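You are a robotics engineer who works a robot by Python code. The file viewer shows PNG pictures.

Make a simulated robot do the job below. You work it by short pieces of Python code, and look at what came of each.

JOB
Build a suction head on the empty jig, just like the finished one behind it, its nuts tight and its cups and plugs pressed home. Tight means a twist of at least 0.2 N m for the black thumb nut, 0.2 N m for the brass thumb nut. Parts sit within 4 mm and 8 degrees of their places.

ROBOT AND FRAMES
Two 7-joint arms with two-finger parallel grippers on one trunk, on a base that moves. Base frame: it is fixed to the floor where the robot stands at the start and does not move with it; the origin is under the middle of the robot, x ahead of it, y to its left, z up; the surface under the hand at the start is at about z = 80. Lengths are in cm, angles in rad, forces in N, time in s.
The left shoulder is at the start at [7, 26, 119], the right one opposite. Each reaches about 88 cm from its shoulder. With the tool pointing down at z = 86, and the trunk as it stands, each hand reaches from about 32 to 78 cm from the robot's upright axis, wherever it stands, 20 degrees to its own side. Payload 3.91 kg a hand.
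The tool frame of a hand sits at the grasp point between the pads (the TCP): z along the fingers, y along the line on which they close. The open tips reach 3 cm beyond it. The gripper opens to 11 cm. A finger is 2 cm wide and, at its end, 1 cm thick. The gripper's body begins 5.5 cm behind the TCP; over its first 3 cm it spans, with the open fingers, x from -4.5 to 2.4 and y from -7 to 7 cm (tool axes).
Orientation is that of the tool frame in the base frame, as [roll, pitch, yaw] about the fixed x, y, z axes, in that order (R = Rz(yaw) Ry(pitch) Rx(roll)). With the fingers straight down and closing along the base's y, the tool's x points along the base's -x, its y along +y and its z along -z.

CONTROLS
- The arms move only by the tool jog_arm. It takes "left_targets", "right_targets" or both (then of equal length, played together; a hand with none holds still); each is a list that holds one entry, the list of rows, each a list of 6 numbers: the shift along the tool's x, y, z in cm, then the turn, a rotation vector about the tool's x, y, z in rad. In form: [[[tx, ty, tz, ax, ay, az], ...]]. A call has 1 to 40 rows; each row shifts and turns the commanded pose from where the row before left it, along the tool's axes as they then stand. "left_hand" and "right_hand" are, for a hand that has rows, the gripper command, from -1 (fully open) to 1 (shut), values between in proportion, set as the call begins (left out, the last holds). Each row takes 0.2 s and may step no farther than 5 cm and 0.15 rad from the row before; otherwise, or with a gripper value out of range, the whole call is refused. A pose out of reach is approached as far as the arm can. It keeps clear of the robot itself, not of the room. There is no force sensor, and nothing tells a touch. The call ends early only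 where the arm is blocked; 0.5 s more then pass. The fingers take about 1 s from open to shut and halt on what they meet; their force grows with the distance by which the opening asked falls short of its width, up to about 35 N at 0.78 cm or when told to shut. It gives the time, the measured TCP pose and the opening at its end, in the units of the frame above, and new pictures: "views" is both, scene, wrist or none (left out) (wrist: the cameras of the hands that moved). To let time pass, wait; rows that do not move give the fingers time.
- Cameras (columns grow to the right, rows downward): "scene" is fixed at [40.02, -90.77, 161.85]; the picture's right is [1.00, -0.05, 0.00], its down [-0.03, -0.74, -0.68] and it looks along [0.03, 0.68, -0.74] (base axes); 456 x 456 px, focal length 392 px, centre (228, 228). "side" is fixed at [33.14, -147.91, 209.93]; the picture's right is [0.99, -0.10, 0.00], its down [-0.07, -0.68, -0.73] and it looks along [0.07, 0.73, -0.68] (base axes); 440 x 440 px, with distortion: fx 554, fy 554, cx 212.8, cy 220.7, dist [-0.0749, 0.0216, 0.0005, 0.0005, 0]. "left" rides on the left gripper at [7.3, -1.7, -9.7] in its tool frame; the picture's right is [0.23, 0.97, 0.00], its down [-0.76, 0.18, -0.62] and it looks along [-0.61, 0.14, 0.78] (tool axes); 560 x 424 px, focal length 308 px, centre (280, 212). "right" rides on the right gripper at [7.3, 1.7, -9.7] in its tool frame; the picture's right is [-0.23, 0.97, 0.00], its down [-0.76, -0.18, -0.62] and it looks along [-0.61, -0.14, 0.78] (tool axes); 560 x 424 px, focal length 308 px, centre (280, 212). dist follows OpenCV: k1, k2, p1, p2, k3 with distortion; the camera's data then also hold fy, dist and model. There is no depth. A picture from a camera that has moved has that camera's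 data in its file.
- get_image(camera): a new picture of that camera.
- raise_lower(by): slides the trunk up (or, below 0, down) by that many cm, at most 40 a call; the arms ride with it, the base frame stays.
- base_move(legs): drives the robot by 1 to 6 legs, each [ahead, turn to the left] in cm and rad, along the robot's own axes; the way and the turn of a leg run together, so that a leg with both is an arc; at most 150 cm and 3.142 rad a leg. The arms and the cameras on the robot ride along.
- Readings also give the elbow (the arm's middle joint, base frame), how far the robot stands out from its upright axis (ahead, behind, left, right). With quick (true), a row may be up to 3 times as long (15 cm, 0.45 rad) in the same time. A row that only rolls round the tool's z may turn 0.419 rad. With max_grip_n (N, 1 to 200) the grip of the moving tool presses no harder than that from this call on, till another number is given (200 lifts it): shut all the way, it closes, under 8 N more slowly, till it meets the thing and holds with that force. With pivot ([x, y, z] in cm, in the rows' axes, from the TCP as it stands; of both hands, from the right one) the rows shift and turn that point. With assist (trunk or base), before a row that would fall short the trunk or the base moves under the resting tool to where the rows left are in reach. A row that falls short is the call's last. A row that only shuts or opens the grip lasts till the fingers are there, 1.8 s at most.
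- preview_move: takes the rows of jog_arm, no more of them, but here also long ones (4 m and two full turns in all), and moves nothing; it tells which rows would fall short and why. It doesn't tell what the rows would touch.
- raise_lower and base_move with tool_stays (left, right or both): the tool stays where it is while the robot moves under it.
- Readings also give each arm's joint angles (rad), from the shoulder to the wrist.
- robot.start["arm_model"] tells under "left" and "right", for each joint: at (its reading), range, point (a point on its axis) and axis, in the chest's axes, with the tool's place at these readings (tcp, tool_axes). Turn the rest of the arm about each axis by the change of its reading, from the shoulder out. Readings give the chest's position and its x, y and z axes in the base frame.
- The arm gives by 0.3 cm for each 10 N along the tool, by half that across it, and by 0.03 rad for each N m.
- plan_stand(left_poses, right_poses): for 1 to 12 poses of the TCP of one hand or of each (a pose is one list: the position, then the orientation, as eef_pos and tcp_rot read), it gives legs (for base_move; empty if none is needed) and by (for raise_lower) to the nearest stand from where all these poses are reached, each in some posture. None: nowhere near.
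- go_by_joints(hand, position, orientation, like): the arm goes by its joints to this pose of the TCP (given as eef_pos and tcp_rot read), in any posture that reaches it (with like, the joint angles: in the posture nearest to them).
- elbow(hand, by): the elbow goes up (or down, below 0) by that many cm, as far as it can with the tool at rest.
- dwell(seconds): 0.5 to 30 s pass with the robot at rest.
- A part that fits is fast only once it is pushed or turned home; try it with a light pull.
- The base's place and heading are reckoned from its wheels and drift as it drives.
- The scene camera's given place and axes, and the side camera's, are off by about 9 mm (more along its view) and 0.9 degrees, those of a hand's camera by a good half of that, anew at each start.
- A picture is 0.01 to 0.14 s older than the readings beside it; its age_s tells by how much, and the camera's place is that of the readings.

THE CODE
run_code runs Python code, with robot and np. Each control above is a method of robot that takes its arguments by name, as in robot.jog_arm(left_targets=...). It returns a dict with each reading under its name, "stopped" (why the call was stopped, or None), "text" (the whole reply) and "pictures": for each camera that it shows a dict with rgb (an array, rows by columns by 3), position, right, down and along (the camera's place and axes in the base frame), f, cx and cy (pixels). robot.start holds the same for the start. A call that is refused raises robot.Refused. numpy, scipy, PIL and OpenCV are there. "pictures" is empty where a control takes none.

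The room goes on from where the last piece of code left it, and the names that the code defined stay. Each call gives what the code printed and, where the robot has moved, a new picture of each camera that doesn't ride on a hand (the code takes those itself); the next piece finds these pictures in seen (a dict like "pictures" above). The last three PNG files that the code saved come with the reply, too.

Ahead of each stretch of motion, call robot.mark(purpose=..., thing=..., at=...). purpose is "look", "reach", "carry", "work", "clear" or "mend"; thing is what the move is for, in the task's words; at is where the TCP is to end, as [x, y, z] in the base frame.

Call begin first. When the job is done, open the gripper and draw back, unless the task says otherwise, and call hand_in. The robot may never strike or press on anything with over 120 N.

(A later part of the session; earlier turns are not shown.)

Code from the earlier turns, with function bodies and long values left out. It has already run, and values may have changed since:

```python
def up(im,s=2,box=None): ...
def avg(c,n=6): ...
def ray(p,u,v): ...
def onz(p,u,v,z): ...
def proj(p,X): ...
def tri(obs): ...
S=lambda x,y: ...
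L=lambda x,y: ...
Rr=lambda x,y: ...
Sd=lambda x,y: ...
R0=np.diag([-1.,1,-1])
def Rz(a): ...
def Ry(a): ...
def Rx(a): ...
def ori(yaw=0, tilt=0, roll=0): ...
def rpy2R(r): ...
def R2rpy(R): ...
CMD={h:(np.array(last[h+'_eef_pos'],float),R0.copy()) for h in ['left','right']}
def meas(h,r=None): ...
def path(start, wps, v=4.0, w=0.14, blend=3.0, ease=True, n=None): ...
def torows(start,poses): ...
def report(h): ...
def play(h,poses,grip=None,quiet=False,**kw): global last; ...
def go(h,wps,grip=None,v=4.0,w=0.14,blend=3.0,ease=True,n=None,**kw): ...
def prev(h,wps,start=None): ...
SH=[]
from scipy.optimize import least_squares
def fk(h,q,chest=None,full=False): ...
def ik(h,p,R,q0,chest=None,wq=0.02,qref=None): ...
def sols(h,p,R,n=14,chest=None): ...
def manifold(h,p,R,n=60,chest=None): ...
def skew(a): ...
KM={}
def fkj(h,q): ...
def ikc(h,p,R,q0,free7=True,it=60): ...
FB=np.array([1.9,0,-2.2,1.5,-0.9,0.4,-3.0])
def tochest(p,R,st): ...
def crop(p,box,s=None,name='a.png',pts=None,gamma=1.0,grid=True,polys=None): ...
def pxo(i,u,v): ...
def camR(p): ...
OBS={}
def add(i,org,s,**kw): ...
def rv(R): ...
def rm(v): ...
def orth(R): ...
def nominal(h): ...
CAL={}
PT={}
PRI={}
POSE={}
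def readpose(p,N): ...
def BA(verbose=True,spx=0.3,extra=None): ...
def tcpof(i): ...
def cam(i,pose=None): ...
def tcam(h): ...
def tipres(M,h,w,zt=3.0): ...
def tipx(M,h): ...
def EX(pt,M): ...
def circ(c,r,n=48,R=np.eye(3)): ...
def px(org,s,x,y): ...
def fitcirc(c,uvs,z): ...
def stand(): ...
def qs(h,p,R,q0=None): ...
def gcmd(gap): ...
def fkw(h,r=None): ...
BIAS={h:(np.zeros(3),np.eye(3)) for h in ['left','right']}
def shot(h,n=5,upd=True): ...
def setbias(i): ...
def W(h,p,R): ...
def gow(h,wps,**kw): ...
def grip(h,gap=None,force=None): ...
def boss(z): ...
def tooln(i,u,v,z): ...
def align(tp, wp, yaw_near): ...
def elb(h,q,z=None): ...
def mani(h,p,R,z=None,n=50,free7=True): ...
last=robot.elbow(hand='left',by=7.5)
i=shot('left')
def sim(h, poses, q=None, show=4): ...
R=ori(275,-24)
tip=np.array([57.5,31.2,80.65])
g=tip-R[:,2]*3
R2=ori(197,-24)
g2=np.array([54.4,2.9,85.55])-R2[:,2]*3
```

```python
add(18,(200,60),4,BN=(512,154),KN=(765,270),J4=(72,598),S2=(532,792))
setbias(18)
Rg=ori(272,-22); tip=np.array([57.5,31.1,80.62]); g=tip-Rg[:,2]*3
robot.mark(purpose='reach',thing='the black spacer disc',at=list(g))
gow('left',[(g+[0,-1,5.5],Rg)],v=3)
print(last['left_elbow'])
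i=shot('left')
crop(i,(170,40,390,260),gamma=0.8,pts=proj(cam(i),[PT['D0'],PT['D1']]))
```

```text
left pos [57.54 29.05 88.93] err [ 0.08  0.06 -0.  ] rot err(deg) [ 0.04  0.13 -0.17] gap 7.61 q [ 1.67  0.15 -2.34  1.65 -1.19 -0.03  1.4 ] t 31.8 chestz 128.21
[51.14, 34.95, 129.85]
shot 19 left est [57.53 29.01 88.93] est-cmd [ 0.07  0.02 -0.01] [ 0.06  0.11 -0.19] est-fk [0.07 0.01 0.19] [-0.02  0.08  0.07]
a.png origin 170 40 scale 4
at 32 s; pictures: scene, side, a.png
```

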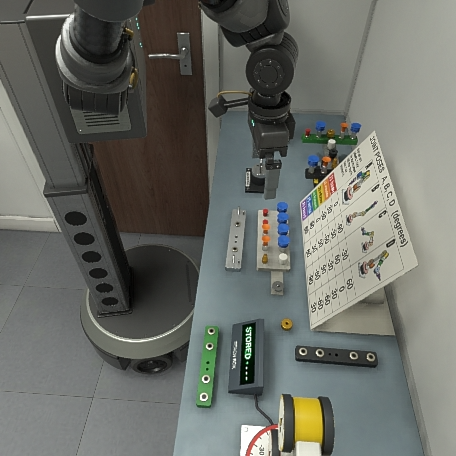

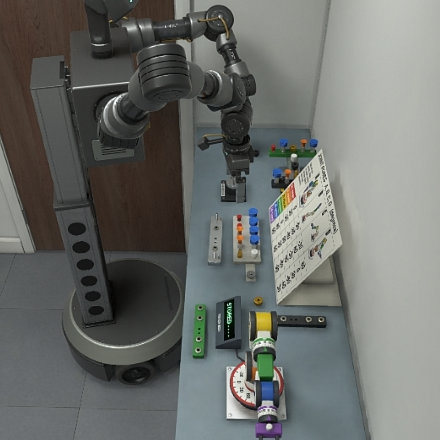

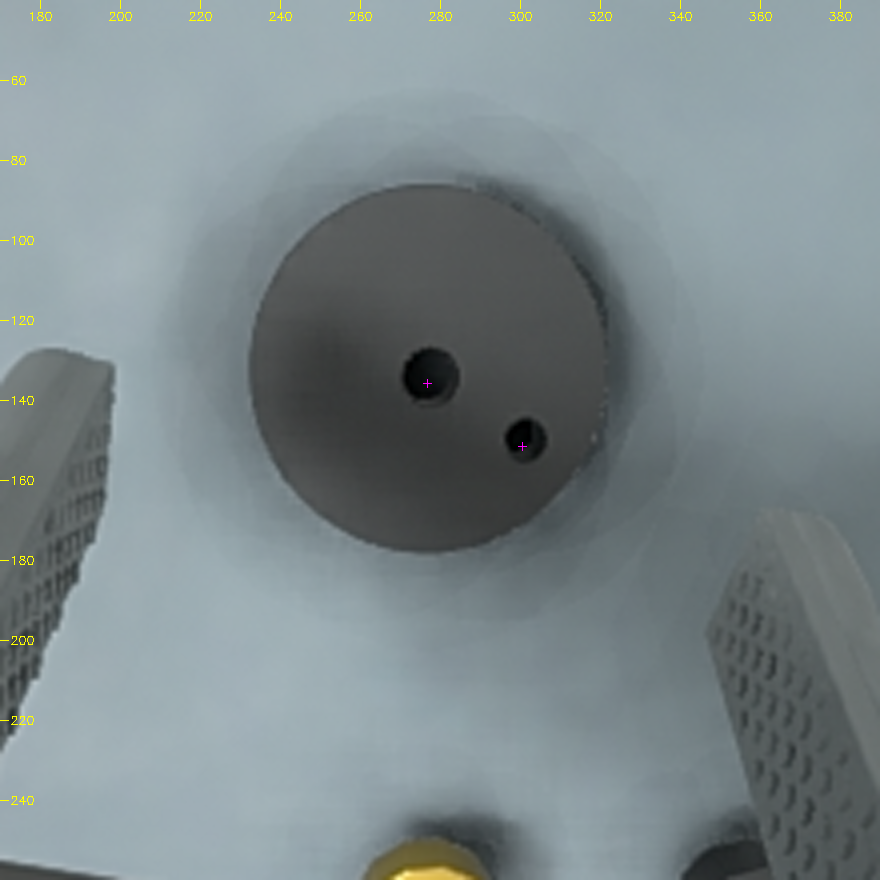

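```python
add(19,(170,40),4,D0=(430,377),D1=(525,440))
EPO=[([2,3],(.4,.4,.006)),(list(range(4,18)),(.12,.12,.002))]
def BA(verbose=False,spx=0.3,extra=None,quiet=False):
    extra=extra or EX
    cnt={}
    for (i,k) in OBS: cnt[k]=cnt.get(k,0)+1
    names=sorted(k for k in cnt if cnt[k]>=2 or k in PRI)
    obs=[(i,k,uv) for (i,k),uv in OBS.items() if k in names]
    hs=sorted({i for i,k,uv in obs if 'tcp' in SH[i]})
    N={h:nominal(h) for h in ['left','right']}
    RP_={i:readpose(SH[i],N[SH[i]['cam']]) for i in hs}
    off={'left':0,'right':6,'scene':12,'side':18}; n0=24+3*len(EPO)
    ep={i:24+3*j for j,(l,s) in enumerate(EPO) for i in l}
    si={i:n0+6*j for j,i in enumerate(hs)}; n1=n0+6*len(hs)
    pi={k:n1+3*j for j,k in enumerate(names)}
    x0=np.zeros(n1+3*len(names))
    for k in names:
        oo=[(cam(i),*uv) for i,kk,uv in obs if kk==k]
        x0[pi[k]:pi[k]+3]=PT[k] if k in PT else (onz(*oo[0],PRI[k][0]) if k in PRI else tri(oo)[0])
    by={}
    for i,k,uv in obs: by.setdefault(i,[]).append((pi[k],uv,k))
    IDX={i:np.array([[j,j+1,j+2] for j,uv,k in l]) for i,l in by.items()}; UV={i:np.array([uv for j,uv,k in l]) for i,l in by.items()}
    def cams(x,i):
        p=SH[i];c=p['cam'];d=x[off[c]:off[c]+6]
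        if i in si:
            t,R=RP_[i];e=x[si[i]:si[i]+6];t=t+e[:3];R=rm(e[3:])@R
            if i in ep:
                j=ep[i];G=rm([0,0,x[j+2]]);t=G@t+[x[j],x[j+1],0];R=G@R
            return t+R@(N[c][0]+d[:3]),R@N[c][1]@rm(d[3:]),t,R
        return p['position']+d[:3],orth(camR(p))@rm(d[3:]),None,None
    def rs(x,i):
        t,R,_,_=cams(x,i);q=dict(SH[i]);q.update(position=t,right=R[:,0],down=R[:,1],along=R[:,2])
        return ((proj(q,x[IDX[i]])-UV[i])/spx).ravel()
    sig=np.r_[np.tile([.45,.45,.45,.006,.006,.006],2),np.tile([.8,.8,.8,.012,.012,.012],2),np.concatenate([s for l,s in EPO]),np.tile([.05,.05,.05,.0009,.0009,.0009],len(hs))]
    def rest(x):
        return np.r_[x[:n1]/sig,[(x[pi[k]+2]-PRI[k][0])/PRI[k][1] for k in PRI if k in pi],extra(lambda k:x[pi[k]:pi[k]+3],{h:(N[h][0]+x[off[h]:off[h]+3],N[h][1]@rm(x[off[h]+3:off[h]+6])) for h in N})]
    def res(x): return np.concatenate([rs(x,i) for i in by]+[rest(x)])
    def jac(x):
        B=[]
        for i in by:
            c=SH[i]['cam']; r0=rs(x,i); J=np.zeros((len(r0),len(x)))
            cols=list(range(off[c],off[c]+6))+(list(range(si[i],si[i]+6)) if i in si else [])+(list(range(ep[i],ep[i]+3)) if i in ep else [])
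            for j in cols:
                y=x.copy();y[j]+=1e-6;J[:,j]=(rs(y,i)-r0)/1e-6
            for a in range(3):
                y=x.copy();y[IDX[i][:,a]]+=1e-6;d=(rs(y,i)-r0)/1e-6
                for m,j in enumerate(IDX[i][:,a]): J[2*m:2*m+2,j]=d[2*m:2*m+2]
            B.append(J)
        r0=rest(x);J=np.zeros((len(r0),len(x)));J[np.arange(n1),np.arange(n1)]=1/sig
        for j in list(range(12))+[pi[k]+2 for k in PRI if k in pi]:
            y=x.copy();y[j]+=1e-6;J[:,j]=(rest(y)-r0)/1e-6
        return np.vstack(B+[J])
    s=least_squares(res,x0,jac,loss='soft_l1',f_scale=2.0,x_scale='jac',max_nfev=30); x=s.x
    sd=np.sqrt(np.diag(np.linalg.pinv(s.jac.T@s.jac)))
    for h in N: CAL[h]=(N[h][0]+x[off[h]:off[h]+3],N[h][1]@rm(x[off[h]+3:off[h]+6])); CAL['N'+h]=N[h]
    for c in ['scene','side']: CAL[c]=x[off[c]:off[c]+6].copy()
    for i in hs: POSE[i]=cams(x,i)[2:]
    for k in names: PT[k]=x[pi[k]:pi[k]+3].copy()
    if not quiet:
        for c in off: print(c,'dpos',x[off[c]:off[c]+3],'+-',sd[off[c]:off[c]+3],'drot',np.degrees(x[off[c]+3:off[c]+6]),'+-',np.degrees(sd[off[c]+3:off[c]+6]))
        for j in range(len(EPO)): print('epoch',j,x[24+3*j:26+3*j],np.degrees(x[26+3*j]))
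    rr=[rs(x,i) for i in by]; print('rms px %.2f'%(np.sqrt(np.mean(np.concatenate(rr)**2))*spx))
    for (i,l),r in zip(by.items(),rr):
        for (j,uv,k),e in zip(l,r.reshape(-1,2)*spx):
            if np.abs(e).max()>0.8: print(' big',i,k,e)
    for k in (names if verbose is True else verbose or []): print(k,PT[k],'+-',sd[pi[k]:pi[k]+3])
BA(['D0','D1','P1','P2','BN','KN'])
print(fitcirc(cam(19),[px((170,40),4,*q) for q in [(249,370),(425,183),(609,365),(428,553)]],PT['D0'][2]))
setbias(19)
tip=np.array([PT['D0'][0],PT['D0'][1],80.6])-0.3*np.array([-np.cos(np.radians(272)),-np.sin(np.radians(272)),0])*-1
print(tip, Rg[:,0])
```

```text
left dpos [ 0.09 -0.01 -0.17] +- [0.03 0.02 0.03] drot [-0.17  0.23 -0.51] +- [0.06 0.06 0.07]
right dpos [0.71 0.22 0.15] +- [0.08 0.1  0.06] drot [ 0.05 -0.03  0.02] +- [0.33 0.33 0.15]
scene dpos [ 0. -0. -0.] +- [0.8 0.8 0.8] drot [-0. -0.  0.] +- [0.69 0.69 0.69]
side dpos [-0.  0.  0.] +- [0.8 0.8 0.8] drot [-0.  0. -0.] +- [0.69 0.69 0.69]
epoch 0 [-0.11 -0.01] 0.2853870601268551
epoch 1 [-0.01  0.08] 0.00022137859344524487
rms px 0.12
D0 [57.47 31.43 81.26] +- [0.04 0.04 0.06]
D1 [59.17 30.86 81.27] +- [0.04 0.04 0.06]
P1 [56.2   2.73 84.86] +- [0.06 0.05 0.06]
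P2 [53.54  4.65 84.87] +- [0.05 0.05 0.06]
BN [59.72 22.43 81.98] +- [0.04 0.04 0.05]
KN [65.46 23.69 81.98] +- [0.04 0.04 0.05]
(array([57.48, 31.45, 81.26]), np.float64(2.7864193299057254), np.float64(0.00902003438079646))
[57.46 31.73 80.6 ] [-0.03  0.93  0.37]
at 32 s; pictures: none, as the robot has not moved
```

```python
g=tip-Rg[:,2]*3
gow('left',[(g+[0,0,1.5],Rg),(g,Rg)],v=2,blend=1)
print(last['left_elbow'])
i=shot('left')
crop(i,(170,60,390,280),gamma=0.8,pts=proj(cam(i),[PT['D0'],PT['D1']]))
def darkat(i,X,r=2):
    u,v=proj(cam(i),X); im=SH[i]['rgb']; return im[int(v)-r:int(v)+r+1,int(u)-r:int(u)+r+1].reshape(-1,3).mean(0)
d=darkat(i,PT['D0']);print(d)
if d.max()<70:
    grip('left',force=30); i=shot('left'); crop(i,(170,60,390,280),name='b.png',gamma=0.8,pts=proj(cam(i),[PT['D0'],PT['D1']]))
```

```text
left pos [57.55 30.47 83.33] err [ 0.1  -0.12 -0.05] rot err(deg) [ 0.07 -0.13  0.12] gap 7.61 q [ 1.49  0.2  -2.27  1.51 -1.22 -0.15  1.29] t 33.3 chestz 128.47
[50.43, 36.7, 123.58]
shot 20 left est [57.56 30.5  83.37] est-cmd [ 0.1  -0.1  -0.01] [ 0.04 -0.14  0.11] est-fk [ 0.11 -0.07  0.38] [0.01 0.03 0.1 ]
a.png origin 170 60 scale 4
[1.64 2.24 2.4 ]
left pos [57.58 30.44 83.33] err [ 0.13 -0.15 -0.05] rot err(deg) [ 0.24 -0.12  0.01] gap 5.47 q [ 1.49  0.2  -2.27  1.5  -1.23 -0.15  1.29] t 34.7 chestz 128.47
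shot 21 left est [57.59 30.48 83.37] est-cmd [ 0.14 -0.12 -0.02] [ 0.14 -0.11  0.05] est-fk [ 0.09 -0.12  0.43] [-0.04  0.03 -0.02]
b.png origin 170 60 scale 4
at 35 s; pictures: scene, side, a.png, b.png
```

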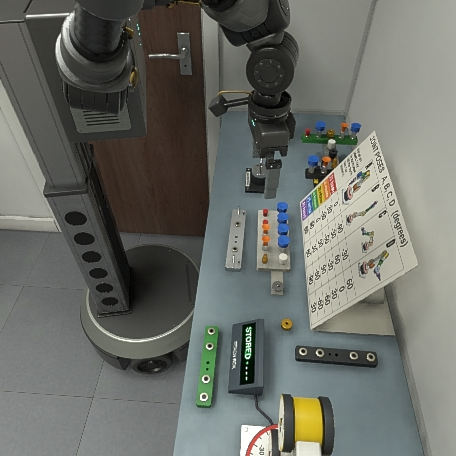

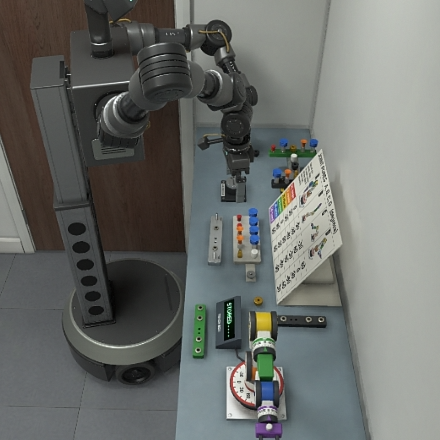

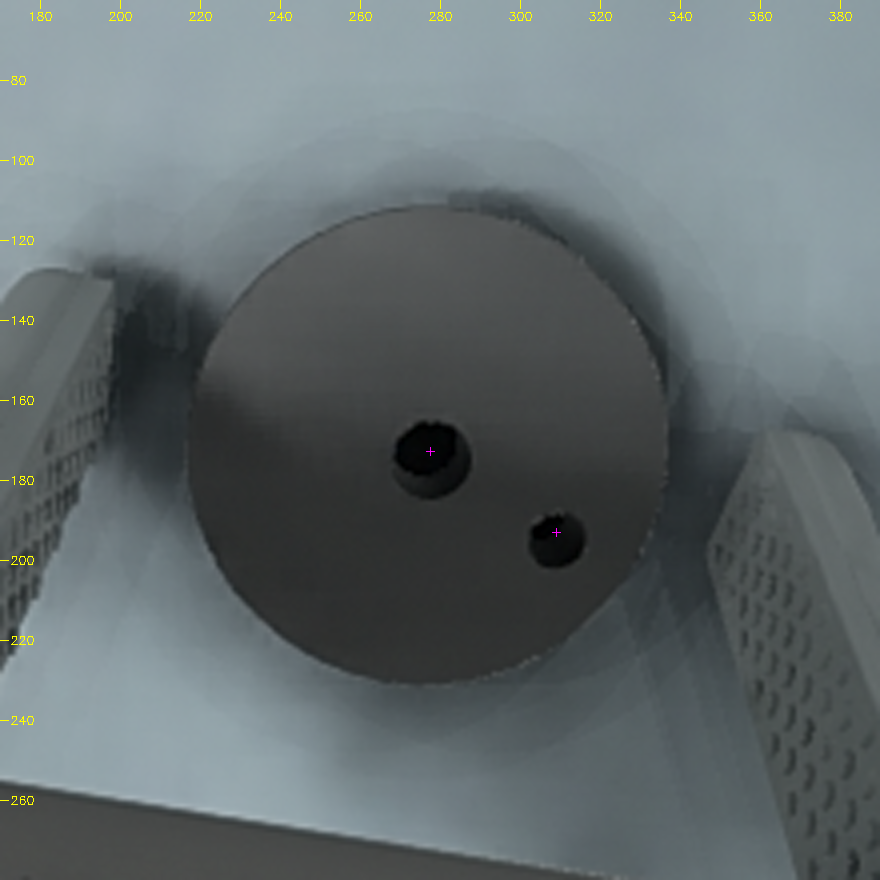

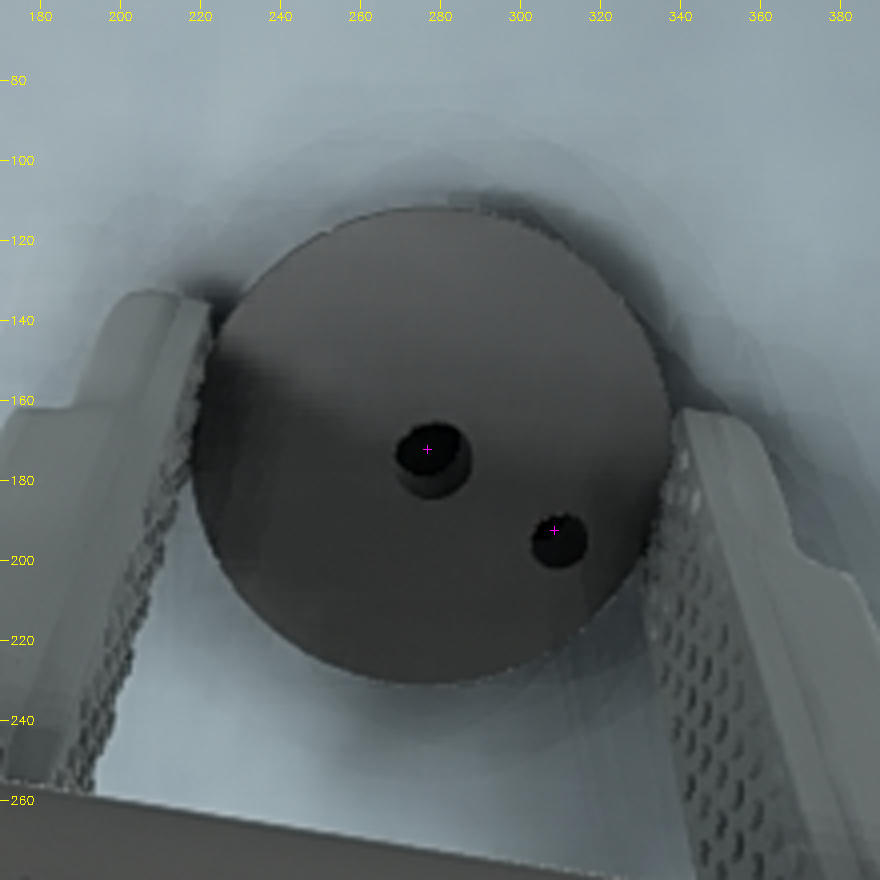

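```python
add(20,(170,60),4,D0=(432,460),D1=(557,540))
BA(['D0','D1'],quiet=True)
def fks(i):
    p=SH[i]; t,Q,_,_=fkj(p['cam'],p['q']); Rb=Rz(6.29); return Rb@t+[9.72,0.58,p['chest'][2]],Rb@Q
for i in range(8,len(SH)):
    if 'q' in SH[i]:
        f,Q=fks(i); t,R=tcpof(i); t0,R0_=readpose(SH[i],CAL['Nleft'])
        print(i,i in POSE,'pose-fk',t-f,'read-fk',t0-f,np.degrees(rv(R@Q.T)),'chest',SH[i]['chest'])
def intool(i,X): t,R=tcpof(i); return R.T@(np.array(X)-t)
zs=PT['D0'][2]
HD0=intool(21,onz(cam(21),*px((170,60),4,434,461),zs)); HD1=intool(21,onz(cam(21),*px((170,60),4,559,541),zs)); HUP=tcpof(21)[1].T@[0,0,1]
print(HD0,HD1,HUP,np.linalg.norm(HD0-HD1))
print('stud',onz(cam(17),*OBS[(17,'GT')],89.92),'dowel',onz(cam(17),*OBS[(17,'GD')],87.6),'base',fitcirc(cam(17),[px((180,40),5,*q) for q in [(244,470),(300,310),(500,218),(700,305),(764,470),(740,580),(600,692),(380,680)]],85.02))
```

```text
rms px 0.12
D0 [57.49 31.39 81.28] +- [0.04 0.04 0.06]
D1 [59.18 30.83 81.28] +- [0.04 0.04 0.06]
8 True pose-fk [ 0.17  0.03 -0.1 ] read-fk [ 0.18  0.   -0.12] [ 0.04 -0.08 -0.06] chest [9.82, 0.5, 128.07]
11 True pose-fk [ 0.18 -0.04 -0.1 ] read-fk [ 0.11 -0.08 -0.14] [-0.03  0.04 -0.03] chest [9.82, 0.46, 127.79]
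12 False pose-fk [ 0.16 -0.06 -0.03] read-fk [ 0.16 -0.06 -0.03] [-0.01 -0.03 -0.03] chest [9.81, 0.48, 127.79]
13 False pose-fk [ 0.18 -0.05 -0.05] read-fk [ 0.18 -0.05 -0.05] [-0.01 -0.05  0.05] chest [9.8, 0.48, 127.79]
14 True pose-fk [ 0.15  0.04 -0.05] read-fk [ 0.15 -0.03 -0.04] [-0.04 -0.09 -0.1 ] chest [9.82, 0.64, 128.06]
15 True pose-fk [ 0.09  0.14 -0.15] read-fk [ 0.1   0.05 -0.16] [0.11 0.14 0.13] chest [9.85, 0.65, 127.77]
16 True pose-fk [0.13 0.11 0.04] read-fk [0.13 0.03 0.03] [ 0.06 -0.03 -0.03] chest [9.74, 0.54, 128.14]
17 True pose-fk [0.12 0.11 0.01] read-fk [0.14 0.08 0.04] [ 0.09 -0.03 -0.01] chest [9.74, 0.53, 128.13]
18 True pose-fk [0.12 0.06 0.  ] read-fk [0.09 0.07 0.01] [ 0.06 -0.1  -0.  ] chest [9.86, 0.63, 128.14]
19 True pose-fk [ 0.06 -0.03 -0.02] read-fk [ 0.07  0.01 -0.02] [-0.02  0.08  0.06] chest [9.92, 0.54, 128.21]
20 True pose-fk [ 0.08 -0.02 -0.1 ] read-fk [ 0.11 -0.08 -0.09] [0.02 0.03 0.1 ] chest [9.75, 0.43, 128.47]
21 False pose-fk [ 0.09 -0.13 -0.05] read-fk [ 0.09 -0.13 -0.05] [-0.04  0.03 -0.02] chest [9.73, 0.47, 128.47]
[-0.    0.01  2.25] [-0.59  1.68  2.02] [ 0.38  0.   -0.93] 1.7832102388913165
stud [54.38  2.77 89.92] dowel [54.15  1.01 87.6 ] base (array([54.42,  2.78, 85.02]), np.float64(2.840451144282285), np.float64(0.046490821923015346))
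at 35 s; pictures: none, as the robot has not moved
```

```python
setbias(20)
Rp=Rz(-79)@tcpof(21)[1]
def handfor(X,R,Ht): return np.array(X,float)-R@Ht
robot.mark(purpose='carry',thing='the black spacer disc, onto the stud and dowel',at=list(handfor([54.35,2.85,86.3],Rp,HD0)))
p0=tcpof(21)[0]
wps=[(p0+[0,-0.5,5],Rg),(handfor([56,18,92],Rz(-40)@Rg,HD0),Rz(-40)@Rg),(handfor([54.5,7.2,92.4],Rp,HD0),Rp)]
prev('left',[W('left',*w) for w in wps+[(handfor([54.35,2.85,92],Rp,HD0),Rp),(handfor([54.35,2.85,86.3],Rp,HD0),Rp)]])
gow('left',wps)
print(last['left_elbow'])
i=shot('left')
crop(i,(180,40,460,290),gamma=0.8,pts=proj(cam(i),[PT[k] for k in ['J1','J2','J3','J4','P1','P2']]+[[54.35,2.85,90.0],[54.15,1.05,87.7]]))
```

```text
every row is in reach
left pos [53.68  7.01 94.58] err [ 0.08 -0.06  0.07] rot err(deg) [ 0.18  0.15 -0.03] gap 5.45 q [ 1.75 -0.17 -2.13  1.96 -1.19 -0.35  0.65] t 37.9 chestz 128.42
[51.18, 22.15, 133.34]
shot 22 left est [53.76  7.05 94.62] est-cmd [ 0.16 -0.02  0.11] [ 0.18  0.17 -0.06] est-fk [0.11 0.01 0.37] [0.02 0.06 0.03]
a.png origin 180 40 scale 4
at 38 s; pictures: scene, side, a.png
```

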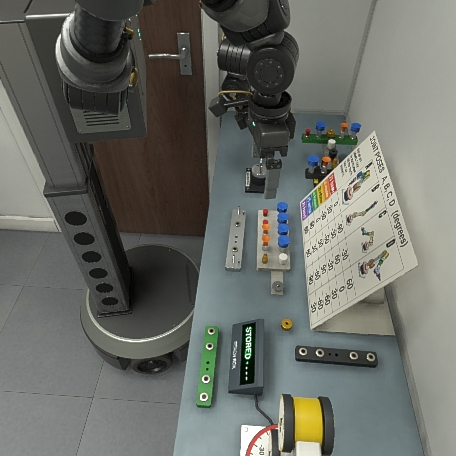

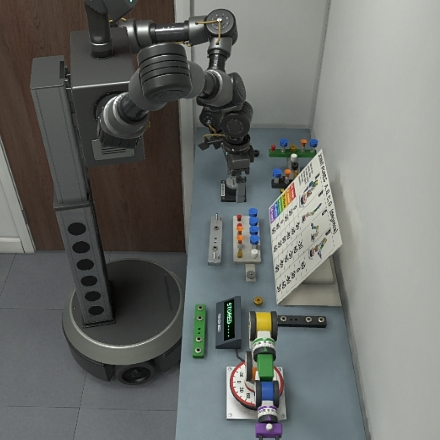

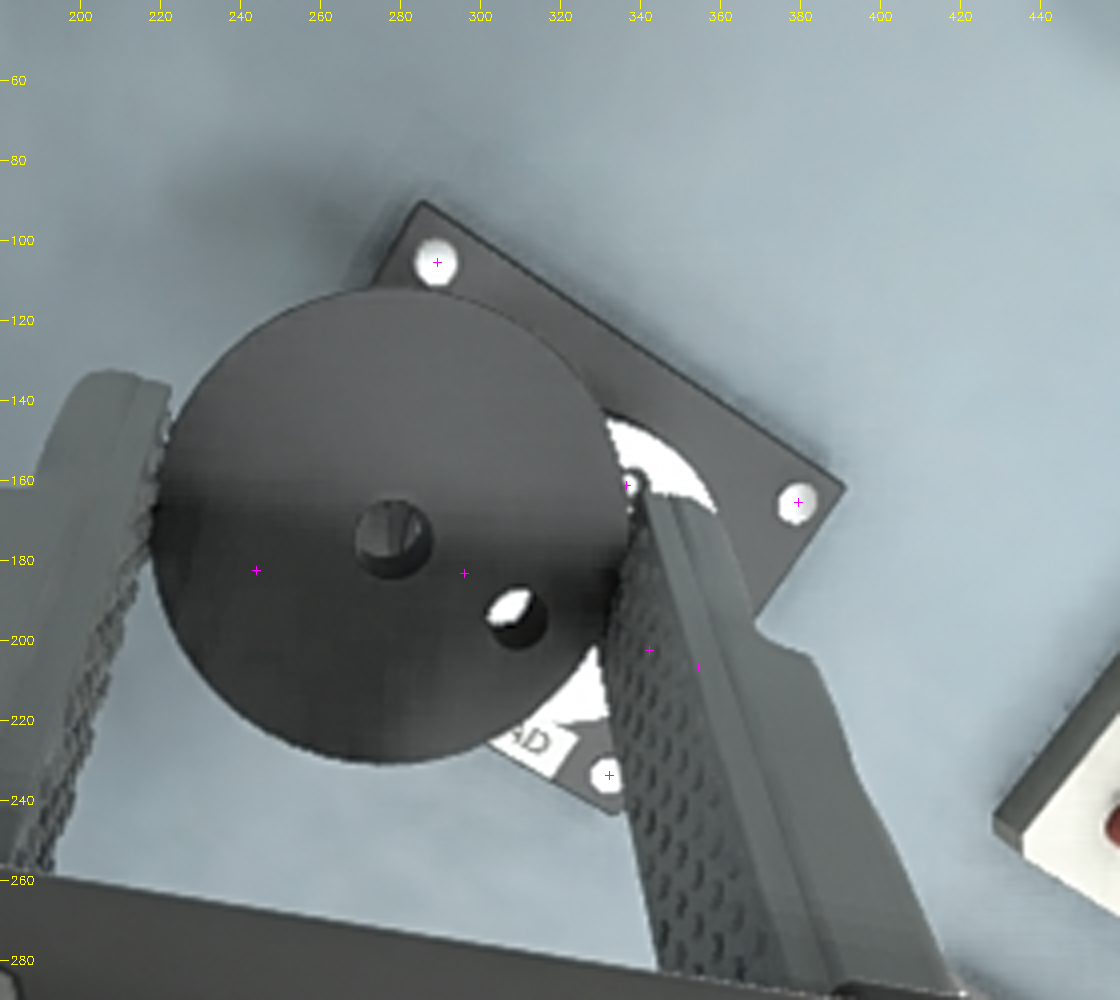

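```python
add(22,(180,40),4,J4=(436,262),J3=(797,503),J1=(608,776))
BA(quiet=True)
zf=(tcpof(16)[0]+tcpof(16)[1]@[0.29,-0.02,5.92]); print('flange centre held',zf)
ST=onz(cam(17),*OBS[(17,'GT')],zf[2]+4.9); DW=onz(cam(17),*OBS[(17,'GD')],zf[2]+2.58); print(ST,DW,np.degrees(np.arctan2(*(DW-ST)[1::-1])))
print(fitcirc(cam(17),[px((180,40),5,*q) for q in [(244,470),(300,307),(500,218),(700,300),(764,470)]],zf[2]))
def orient_for(Rn,Ha,Hb,A,B):
    d=Rn@(Hb-Ha); e=np.array(B)-A
    return Rz(np.degrees(np.arctan2(e[1],e[0])-np.arctan2(d[1],d[0])))@Rn
Rp=orient_for(Rp,HD0,HD1,ST,DW); print(Rp@HUP)
setbias(22)
gow('left',[(handfor([ST[0],ST[1]+0.6,92.3],Rp,HD0),Rp),(handfor([ST[0],ST[1],ST[2]+1.2+0.35],Rp,HD0),Rp)],v=2,blend=0.6)
i=shot('left')
crop(i,(200,60,380,250),gamma=0.7,pts=proj(cam(i),[PT[k] for k in ['J1','J2','J3','J4']]+[ST,DW]),polys=[proj(cam(i),circ(ST,0.38))])
```

```text
rms px 0.12
flange centre held [54.33  2.87 85.14]
[54.34  2.84 90.04] [54.12  1.09 87.72] -97.19726707146825
(array([54.35,  2.88, 85.14]), np.float64(2.7969806080662014), np.float64(0.013337639777288857))
[-0. -0.  1.]
left pos [53.44  2.63 93.67] err [ 0.08 -0.06  0.09] rot err(deg) [-0.3   0.07  0.11] gap 5.45 q [ 1.71 -0.28 -2.11  1.85 -1.21 -0.33  0.68] t 39.3 chestz 128.42
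shot 23 left est [53.42  2.66 93.63] est-cmd [ 0.07 -0.03  0.04] [-0.22  0.08  0.14] est-fk [ 0.11 -0.07  0.34] [-0.1   0.   -0.05]
a.png origin 200 60 scale 5
at 39 s; pictures: scene, side, a.png
```

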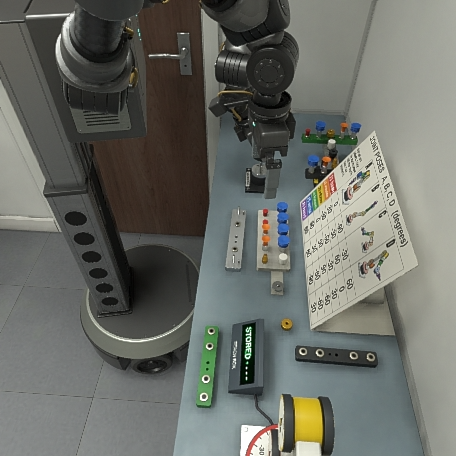

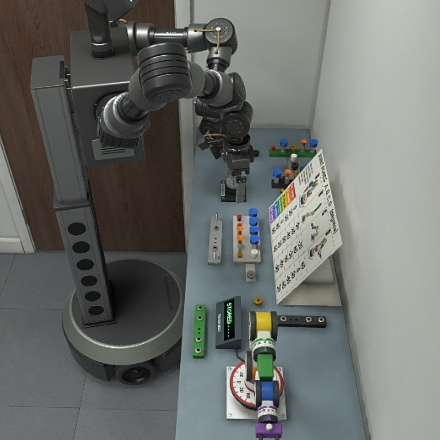

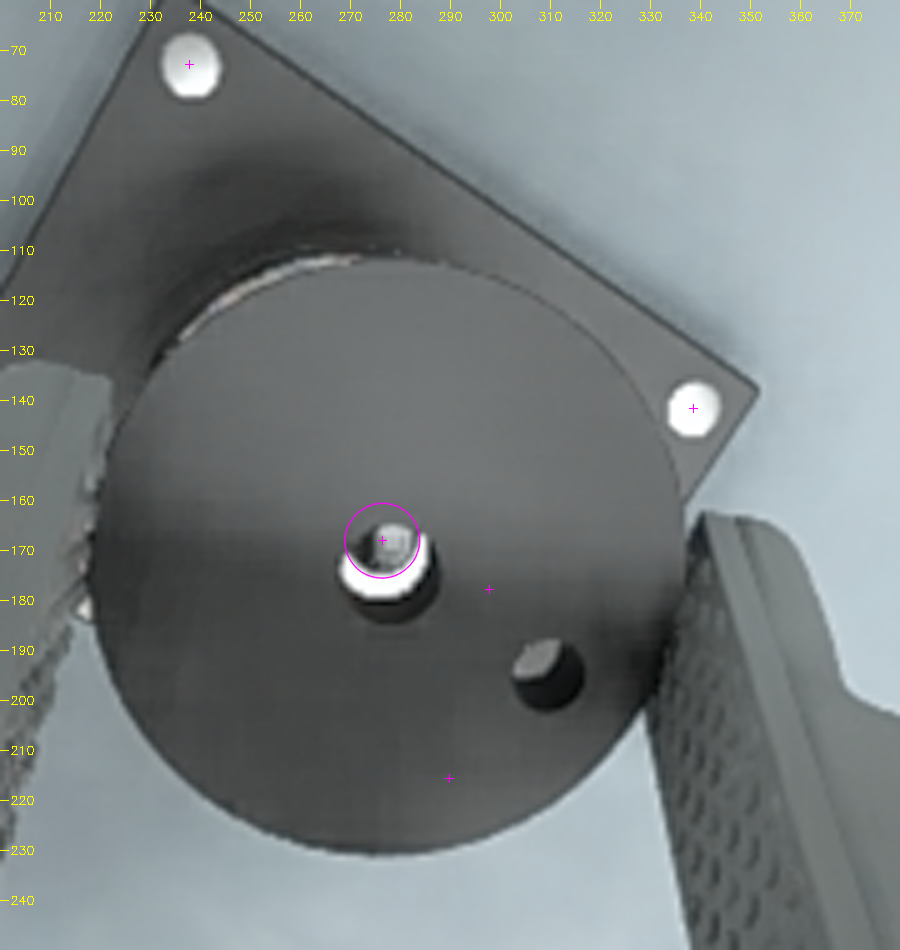

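```python
add(23,(200,60),5,J4=(191,65),J3=(694,409))
BA(quiet=True); setbias(23)
print(tcpof(23)[0]+tcpof(23)[1]@HD0)
gow('left',[(handfor([ST[0],ST[1],DW[2]+1.2+0.25],Rp,HD0),Rp)],v=0.7)
i=shot('left')
crop(i,(200,60,380,250),gamma=0.7,pts=proj(cam(i),[PT[k] for k in ['J1','J2','J3','J4']]+[ST,DW]),polys=[proj(cam(i),circ(DW,0.25))])
```

```text
rms px 0.12
[54.25  2.85 91.54]
left pos [53.47  2.73 91.16] err [ 0.02  0.05 -0.04] rot err(deg) [ 0.02 -0.08 -0.28] gap 5.45 q [ 1.66 -0.29 -2.15  1.8  -1.19 -0.36  0.64] t 40.8 chestz 128.42
shot 24 left est [53.54  2.7  91.28] est-cmd [0.09 0.03 0.08] [ 0.04 -0.04 -0.22] est-fk [0.09 0.05 0.41] [-0.   -0.05  0.01]
a.png origin 200 60 scale 5
at 41 s; pictures: scene, side, a.png
```

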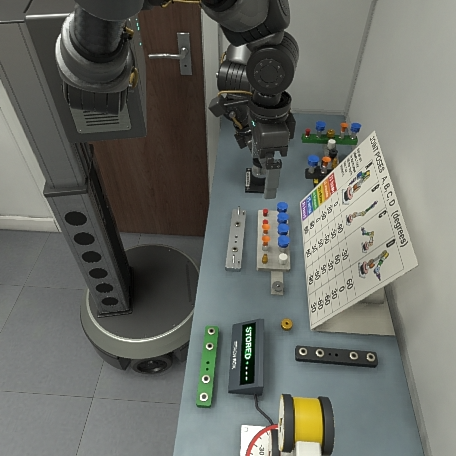

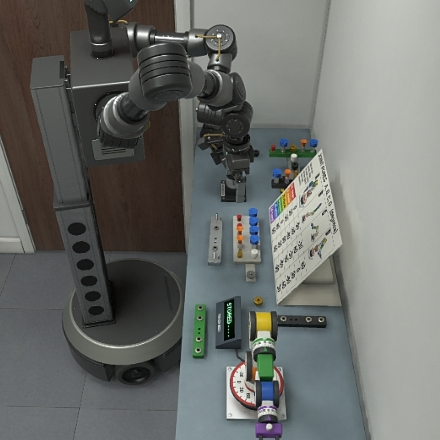

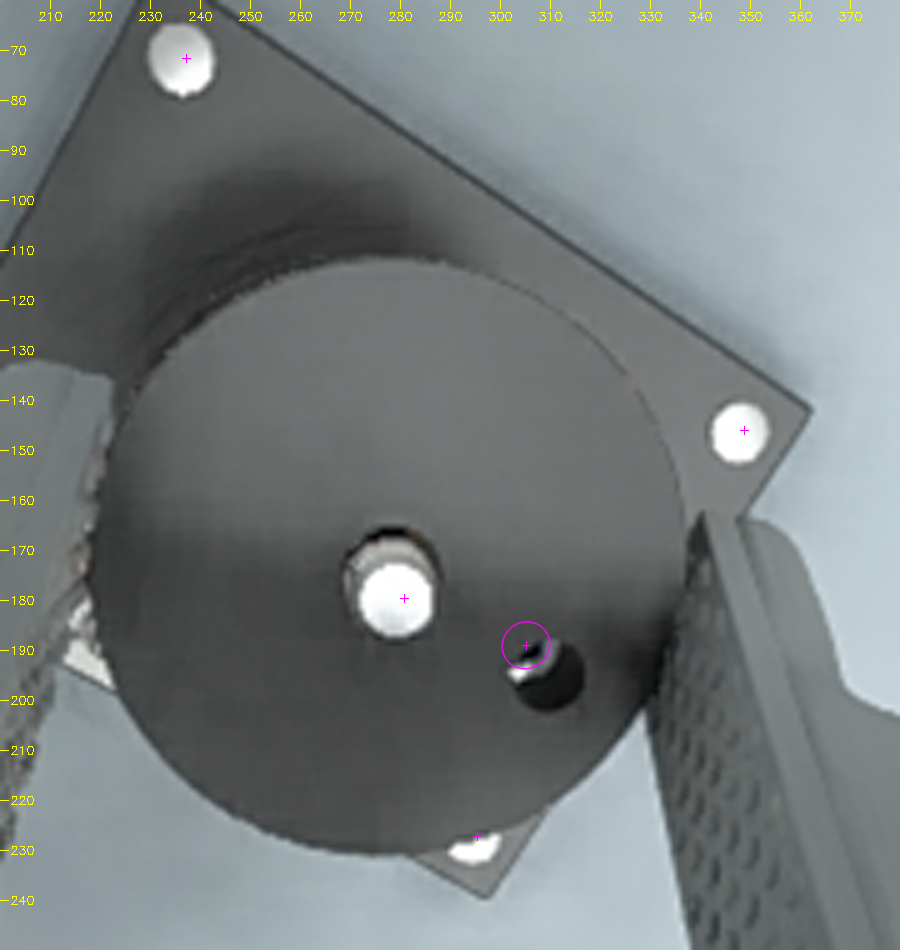

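```python
add(24,(200,60),5,J4=(182,60),J3=(740,433),GT=(396,599))
gow('left',[(handfor([ST[0],ST[1],85.14+1.2-0.15],Rp,HD0),Rp)],v=0.7)
i=shot('left')
print('spacer top',tcpof(i)[0]+tcpof(i)[1]@HD0)
crop(i,(200,50,380,250),gamma=0.7,pts=proj(cam(i),[PT[k] for k in ['J1','J2','J3','J4']]+[ST,DW]))
```

```text
left pos [53.39  2.57 88.37] err [-0.06 -0.11  0.14] rot err(deg) [-0.15 -0.06 -0.29] gap 5.45 q [ 1.57 -0.28 -2.16  1.74 -1.2  -0.42  0.6 ] t 42.5 chestz 128.23
shot 25 left est [53.48  2.57 88.46] est-cmd [ 0.03 -0.1   0.23] [-0.15 -0.06 -0.25] est-fk [ 0.01 -0.05  0.18] [-0.02  0.04 -0.12]
spacer top [54.31  2.75 86.38]
a.png origin 200 50 scale 5
at 42 s; pictures: scene, side, a.png
```

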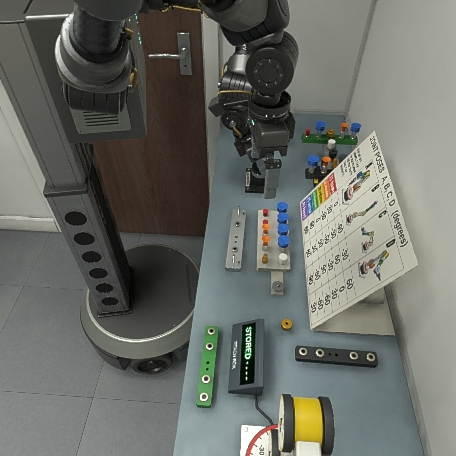

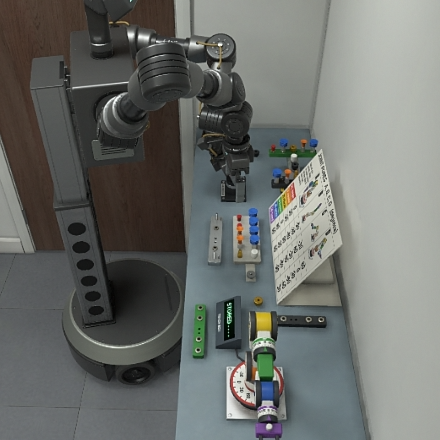

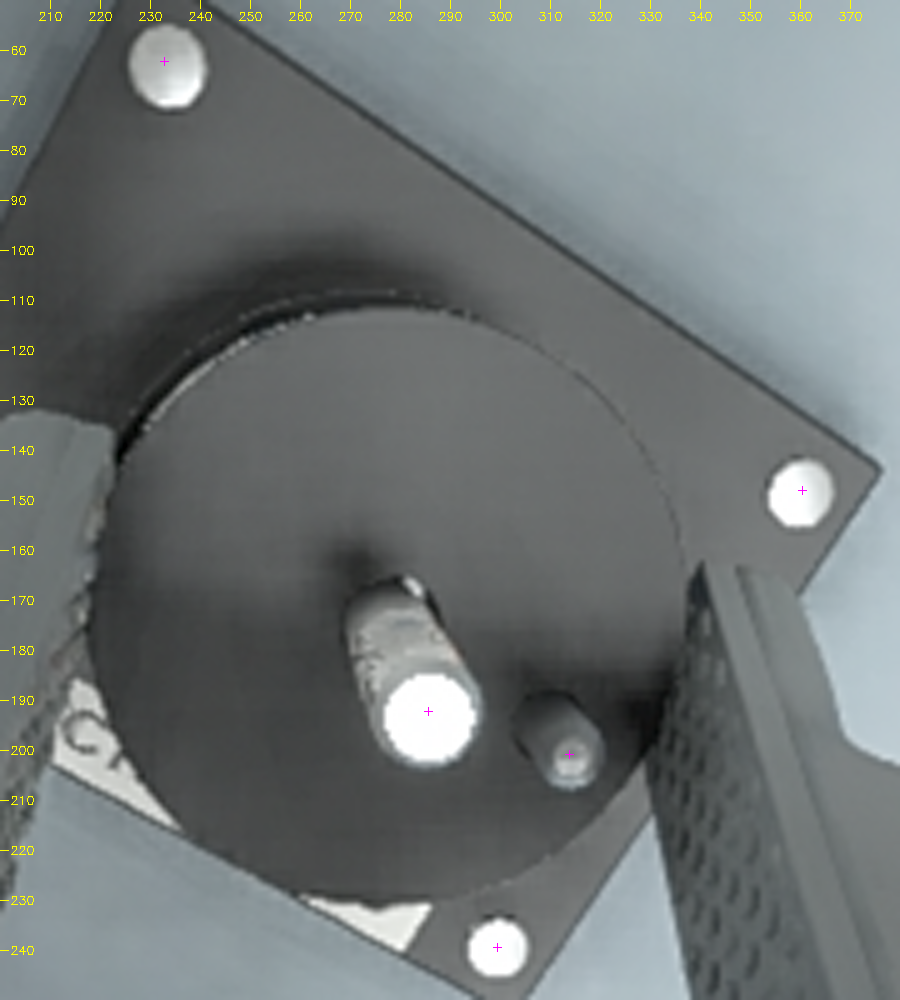

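```python
add(25,(200,50),5,J4=(168,66),J3=(800,493),J1=(497,948),GT=(429,719),GD=(570,757))
robot.mark(purpose='clear',thing='the spacer disc on the jig',at=[54,3,96])
grip('left',gap=7.0)
p0=tcpof(25)[0]
wps=[(p0+[-0.8,0,8],Rp),((62,17,99),ori(260,-5)),((64.5,21,97),ori(290))]
q=sim('left',path(CMD['left'],wps))
for p in [(65.46,23.69,97),(65.46,23.69,84)]: print(p); mani('left',p,ori(290),n=40)
for p in [(45.7,-21.7,102),(45.7,-21.7,83.3),(54.3,2.9,94)]: print(p); mani('right',p,ori(82),n=40)
```

```text
left pos [53.46  2.56 88.11] err [ 0.01 -0.12 -0.12] rot err(deg) [-0.04 -0.03 -0.25] gap 6.95 q [ 1.57 -0.28 -2.16  1.74 -1.2  -0.42  0.59] t 43.2 chestz 128.25
0 [53.31  2.66 89.73] q [ 1.6  -0.28 -2.14  1.77 -1.22 -0.4   0.62] elbow [ 50.72  18.36 127.62] m 0.12 j2 e 0.00
4 [54.77  5.8  97.03] q [ 1.74 -0.15 -2.    1.86 -1.3  -0.21  0.82] elbow [ 51.18  22.74 133.22] m 0.17 j5 e 0.00
8 [58.9  12.21 98.16] q [ 1.73  0.04 -1.96  1.72 -1.3  -0.03  1.  ] elbow [ 51.36  29.99 133.12] m 0.16 j5 e 0.00
12 [62.52 17.84 98.45] q [ 1.7   0.19 -1.92  1.54 -1.31  0.11  1.2 ] elbow [ 50.7   35.42 131.94] m 0.16 j5 e 0.00
16 [64.5 21.  97. ] q [ 1.64  0.27 -1.88  1.46 -1.29  0.1   1.43] elbow [ 50.02  38.52 129.91] m 0.18 j5 e 0.00
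elbow y range 18.36277522954469 38.52310065555395
(65.46, 23.69, 97)
   [ 1.94  0.11 -2.57  1.54 -0.63  0.39  1.67] elbow [ 49.53  33.68 139.39] m 0.00
   [ 1.52  0.33 -1.65  1.37 -1.47 -0.02  1.28] elbow [ 49.33  40.46 126.26] m 0.00
(65.46, 23.69, 84)
   [ 1.63  0.08 -2.57  1.31 -0.61  0.28  1.58] elbow [ 51.37  32.76 127.98] m 0.00
   [ 1.35  0.26 -1.83  1.16 -1.2  -0.07  1.16] elbow [ 49.13  37.98 119.43] m 0.27
   [ 1.28  0.27 -1.66  1.12 -1.3  -0.18  1.08] elbow [ 48.45  38.23 117.29] m 0.17
   [ 1.15  0.26 -1.32  1.05 -1.47 -0.42  0.95] elbow [ 47.17  37.84 113.56] m 0.00
   [ 0.69  0.   -0.69  1.1   1.36 -2.   -2.11] elbow [ 39.79  28.16 100.6 ] m 0.01
   [ 0.63 -0.   -0.58  1.2   1.1  -1.94 -1.91] elbow [38.31 28.1  99.27] m 0.06
   [ 0.52 -0.06 -0.25  1.35  0.24 -1.87 -1.31] elbow [35.24 26.49 96.93] m 0.13
   [ 0.59 -0.2   0.26  1.22 -1.01 -1.93 -0.46] elbow [37.49 23.16 98.87] m 0.08
(45.7, -21.7, 102)
(45.7, -21.7, 83.3)
   [ 1.59  0.46 -2.57  2.2  -0.68 -0.5   1.74] elbow [ 55.64 -36.03 126.46] m 0.00
   [ 1.51  0.56 -2.4   2.2  -0.84 -0.51  1.72] elbow [ 54.38 -38.94 124.11] m 0.17
   [ 1.28  0.7  -1.99  2.19 -1.18 -0.53  1.69] elbow [ 50.87 -43.33 118.08] m 0.28
   [ 1.02  0.74 -1.6   2.18 -1.47 -0.56  1.67] elbow [ 47.44 -44.88 112.57] m 0.00
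(54.3, 2.9, 94)
   [ 2.   -0.26 -2.57  1.83 -0.42  0.18  2.23] elbow [ 51.95  -9.37 140.94] m 0.00
   [ 1.88 -0.12 -2.33  1.82 -0.73  0.12  2.12] elbow [ 54.76 -13.79 137.44] m 0.23
   [ 1.71 -0.   -2.07  1.78 -1.06  0.04  2.01] elbow [ 56.65 -17.52 132.04] m 0.40
   [ 1.61  0.04 -1.91  1.76 -1.23 -0.03  1.96] elbow [ 57.08 -18.98 128.53] m 0.23
   [ 1.45  0.07 -1.69  1.72 -1.47 -0.13  1.9 ] elbow [ 56.92 -20.09 123.5 ] m 0.00
at 43 s; pictures: scene, side
```

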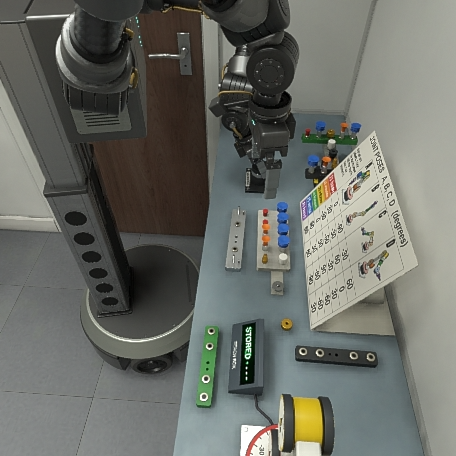

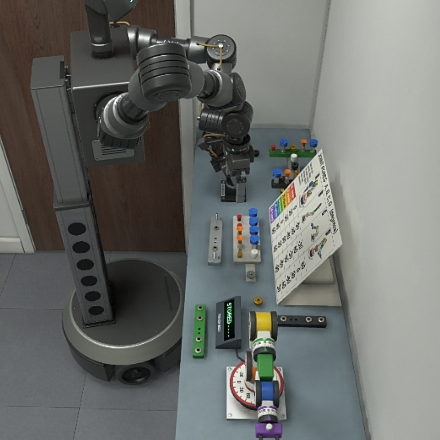

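```python
RP=[(45.7,-21.7,83),(45.7,-21.7,100),(54.3,3,97),(37.7,-56.3,83),(37.7,-56.3,100),(64.5,-55.9,83),(62.5,11.5,93),(48,13,103),(46,-5,103),(52,-20,103)]
LP=[(65.5,23.7,84),(59.7,22.4,84),(54.3,3,91),(55.3,12,93),(53.3,-6,93)]
for z in [128,132,135,138,141]:
    st=(9.72,0.58,6.29,z)
    L_=[ikc('left',*tochest(p,R0,st),FB) for p in LP]
    print(z,'R',np.array([ikc('right',*tochest(p,R0,st),FB)[1] for p in RP]),'L',np.array([l[1] for l in L_]),'L elbow y',np.array([elb('left',l[0],z)[3][1] for l in L_]))
for p in [(59.7,22.4,84),(59.7,22.4,95),(65.5,23.7,95)]: print(p); mani('left',p,ori(290),z=135,n=30)
```

```text
128 R [ 0.32 -0.16  0.39  0.49  0.27  0.5   0.16  0.14  0.18  0.18] L [0.45 0.45 0.26 0.44 0.05] L elbow y [36.86 39.25 23.49 31.79 15.51]
132 R [0.43 0.02 0.39 0.52 0.25 0.5  0.15 0.13 0.22 0.21] L [0.46 0.47 0.26 0.44 0.05] L elbow y [35.77 38.56 23.38 31.68 15.36]
135 R [0.48 0.08 0.39 0.54 0.28 0.49 0.13 0.13 0.25 0.25] L [0.47 0.48 0.26 0.44 0.05] L elbow y [34.63 37.86 23.27 31.57 15.21]
138 R [0.5  0.14 0.38 0.55 0.36 0.47 0.11 0.12 0.3  0.3 ] L [0.48 0.49 0.26 0.44 0.04] L elbow y [33.11 36.95 23.11 31.42 15.  ]
141 R [0.52 0.21 0.38 0.56 0.48 0.37 0.08 0.12 0.36 0.35] L [0.47 0.5  0.25 0.45 0.04] L elbow y [30.93 35.76 22.84 31.18 14.67]
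(59.7, 22.4, 84)
   [ 1.51  0.09 -2.57  1.4  -0.57  0.08  1.63] elbow [ 51.    32.9  129.94] m 0.00
   [ 1.44  0.17 -2.37  1.37 -0.74  0.02  1.51] elbow [ 50.2   35.34 127.83] m 0.19
   [ 1.21  0.29 -1.85  1.29 -1.11 -0.22  1.23] elbow [ 47.17  39.05 121.27] m 0.35
   [ 1.14  0.31 -1.68  1.26 -1.21 -0.32  1.15] elbow [ 46.09  39.42 119.19] m 0.26
   [ 0.9   0.29 -1.14  1.16 -1.47 -0.66  0.94] elbow [ 42.61  38.39 112.93] m 0.00
   [ 0.51 -0.03 -0.64  1.16  1.46 -1.84 -2.2 ] elbow [ 34.58  26.36 103.24] m 0.00
   [ 0.39 -0.02 -0.48  1.35  0.84 -1.78 -1.71] elbow [ 30.96  26.79 101.14] m 0.22
   [ 0.4  -0.15  0.14  1.31 -1.03 -1.8  -0.39] elbow [ 31.58  23.89 101.63] m 0.21
(59.7, 22.4, 95)
   [ 1.75  0.16 -2.48  1.65 -0.68  0.11  1.7 ] elbow [ 50.65  35.37 139.26] m 0.08
   [ 1.53  0.32 -2.01  1.59 -1.12 -0.05  1.5 ] elbow [ 49.23  40.57 132.09] m 0.35
   [ 1.43  0.36 -1.83  1.56 -1.26 -0.13  1.44] elbow [ 48.5   41.49 129.14] m 0.21
   [ 1.28  0.37 -1.55  1.52 -1.47 -0.27  1.37] elbow [ 47.27  41.86 124.64] m 0.00
(65.5, 23.7, 95)
   [ 1.73  0.09 -2.57  1.4  -0.61  0.3   1.62] elbow [ 51.13  33.23 138.61] m 0.00
   [ 1.37  0.3  -1.69  1.23 -1.34 -0.12  1.17] elbow [ 49.01  39.22 127.37] m 0.13
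   [ 1.28  0.3  -1.48  1.18 -1.47 -0.26  1.1 ] elbow [ 48.33  39.15 124.64] m 0.00
   [ 0.54 -0.15 -0.01  1.44 -0.29 -2.   -0.98] elbow [ 36.14  24.11 104.46] m 0.01
at 43 s; pictures: none, as the robot has not moved
```

```python
def resync(h):
    CMD[h]=meas(h); BIAS[h]=(np.zeros(3),np.eye(3))
last=robot.raise_lower(by=8)
print(last['text'])
for h in ['left','right']: resync(h)
i=shot('left'); setbias(i)
crop(i,(200,50,380,250),gamma=0.7,pts=proj(cam(i),[PT[k] for k in ['J1','J2','J3','J4']]+[ST,DW]))
robot.mark(purpose='reach',thing='the black thumb nut',at=[65.5,23.7,84])
wps=[((60,14,99),ori(245,-10)),((65,22,97),ori(290))]
q=sim('left',path(CMD['left'],wps))
```

```text
time_s: 44.8
left_eef_pos: [53.52, 2.58, 96.14]
left_tcp_rot: [3.14, -0.388, 0.23]
left_finger_gap: 6.95
left_joint angles: [1.567, -0.279, -2.157, 1.737, -1.204, -0.426, 0.593]
left_elbow: [50.84, 18.53, 134.41]
right_eef_pos: [49.43, -34.21, 124.85]
right_tcp_rot: [-3.14, -0.001, -3.035]
right_finger_gap: 10.99
right_joint angles: [-0.25, 2.449, 0.199, 2.375, -0.813, 0.445, 2.763]
right_elbow: [32.19, -46.84, 164.06]
trunk travel left (down, up): [-87.2, 6.8]
robot x, y, heading: [9.73, 0.6, 0.11]
stands out: [49.9, 28.4, 33.0, 57.8]
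chest position: [9.79, 0.49, 136.11]
chest axes: [[0.994, 0.1095, -0.0004], [-0.1095, 0.994, 0.0005], [0.0005, -0.0004, 1.0]]
shot 26 left est [53.56  2.58 96.21] est-cmd [ 0.04 -0.    0.07] [-0.03 -0.01  0.  ] est-fk [0.17 0.03 8.1 ] [0.07 0.03 0.03]
a.png origin 200 50 scale 5
0 [53.89  3.23 96.3 ] q [ 1.57 -0.26 -2.15  1.73 -1.21 -0.41  0.61] elbow [ 50.83  18.97 134.33] m 0.14 j2 e 0.00
4 [57.37  9.36 97.84] q [ 1.58 -0.09 -2.07  1.65 -1.24 -0.22  0.83] elbow [ 51.72  25.37 135.09] m 0.22 j5 e 0.00
8 [60.86 15.37 98.59] q [ 1.57  0.08 -2.    1.5  -1.26 -0.06  1.03] elbow [ 51.51  31.51 134.76] m 0.21 j5 e 0.00
12 [64.18 20.69 97.33] q [ 1.51  0.22 -1.94  1.36 -1.21  0.    1.26] elbow [ 50.38  36.83 132.69] m 0.26 j5 e 0.00
14 [65. 22. 97.] q [ 1.49  0.25 -1.92  1.32 -1.2   0.02  1.32] elbow [ 50.01  37.95 132.15] m 0.27 j5 e 0.00
elbow y range 18.974383965357806 37.94980493623236
at 45 s; pictures: scene, side, a.png
```

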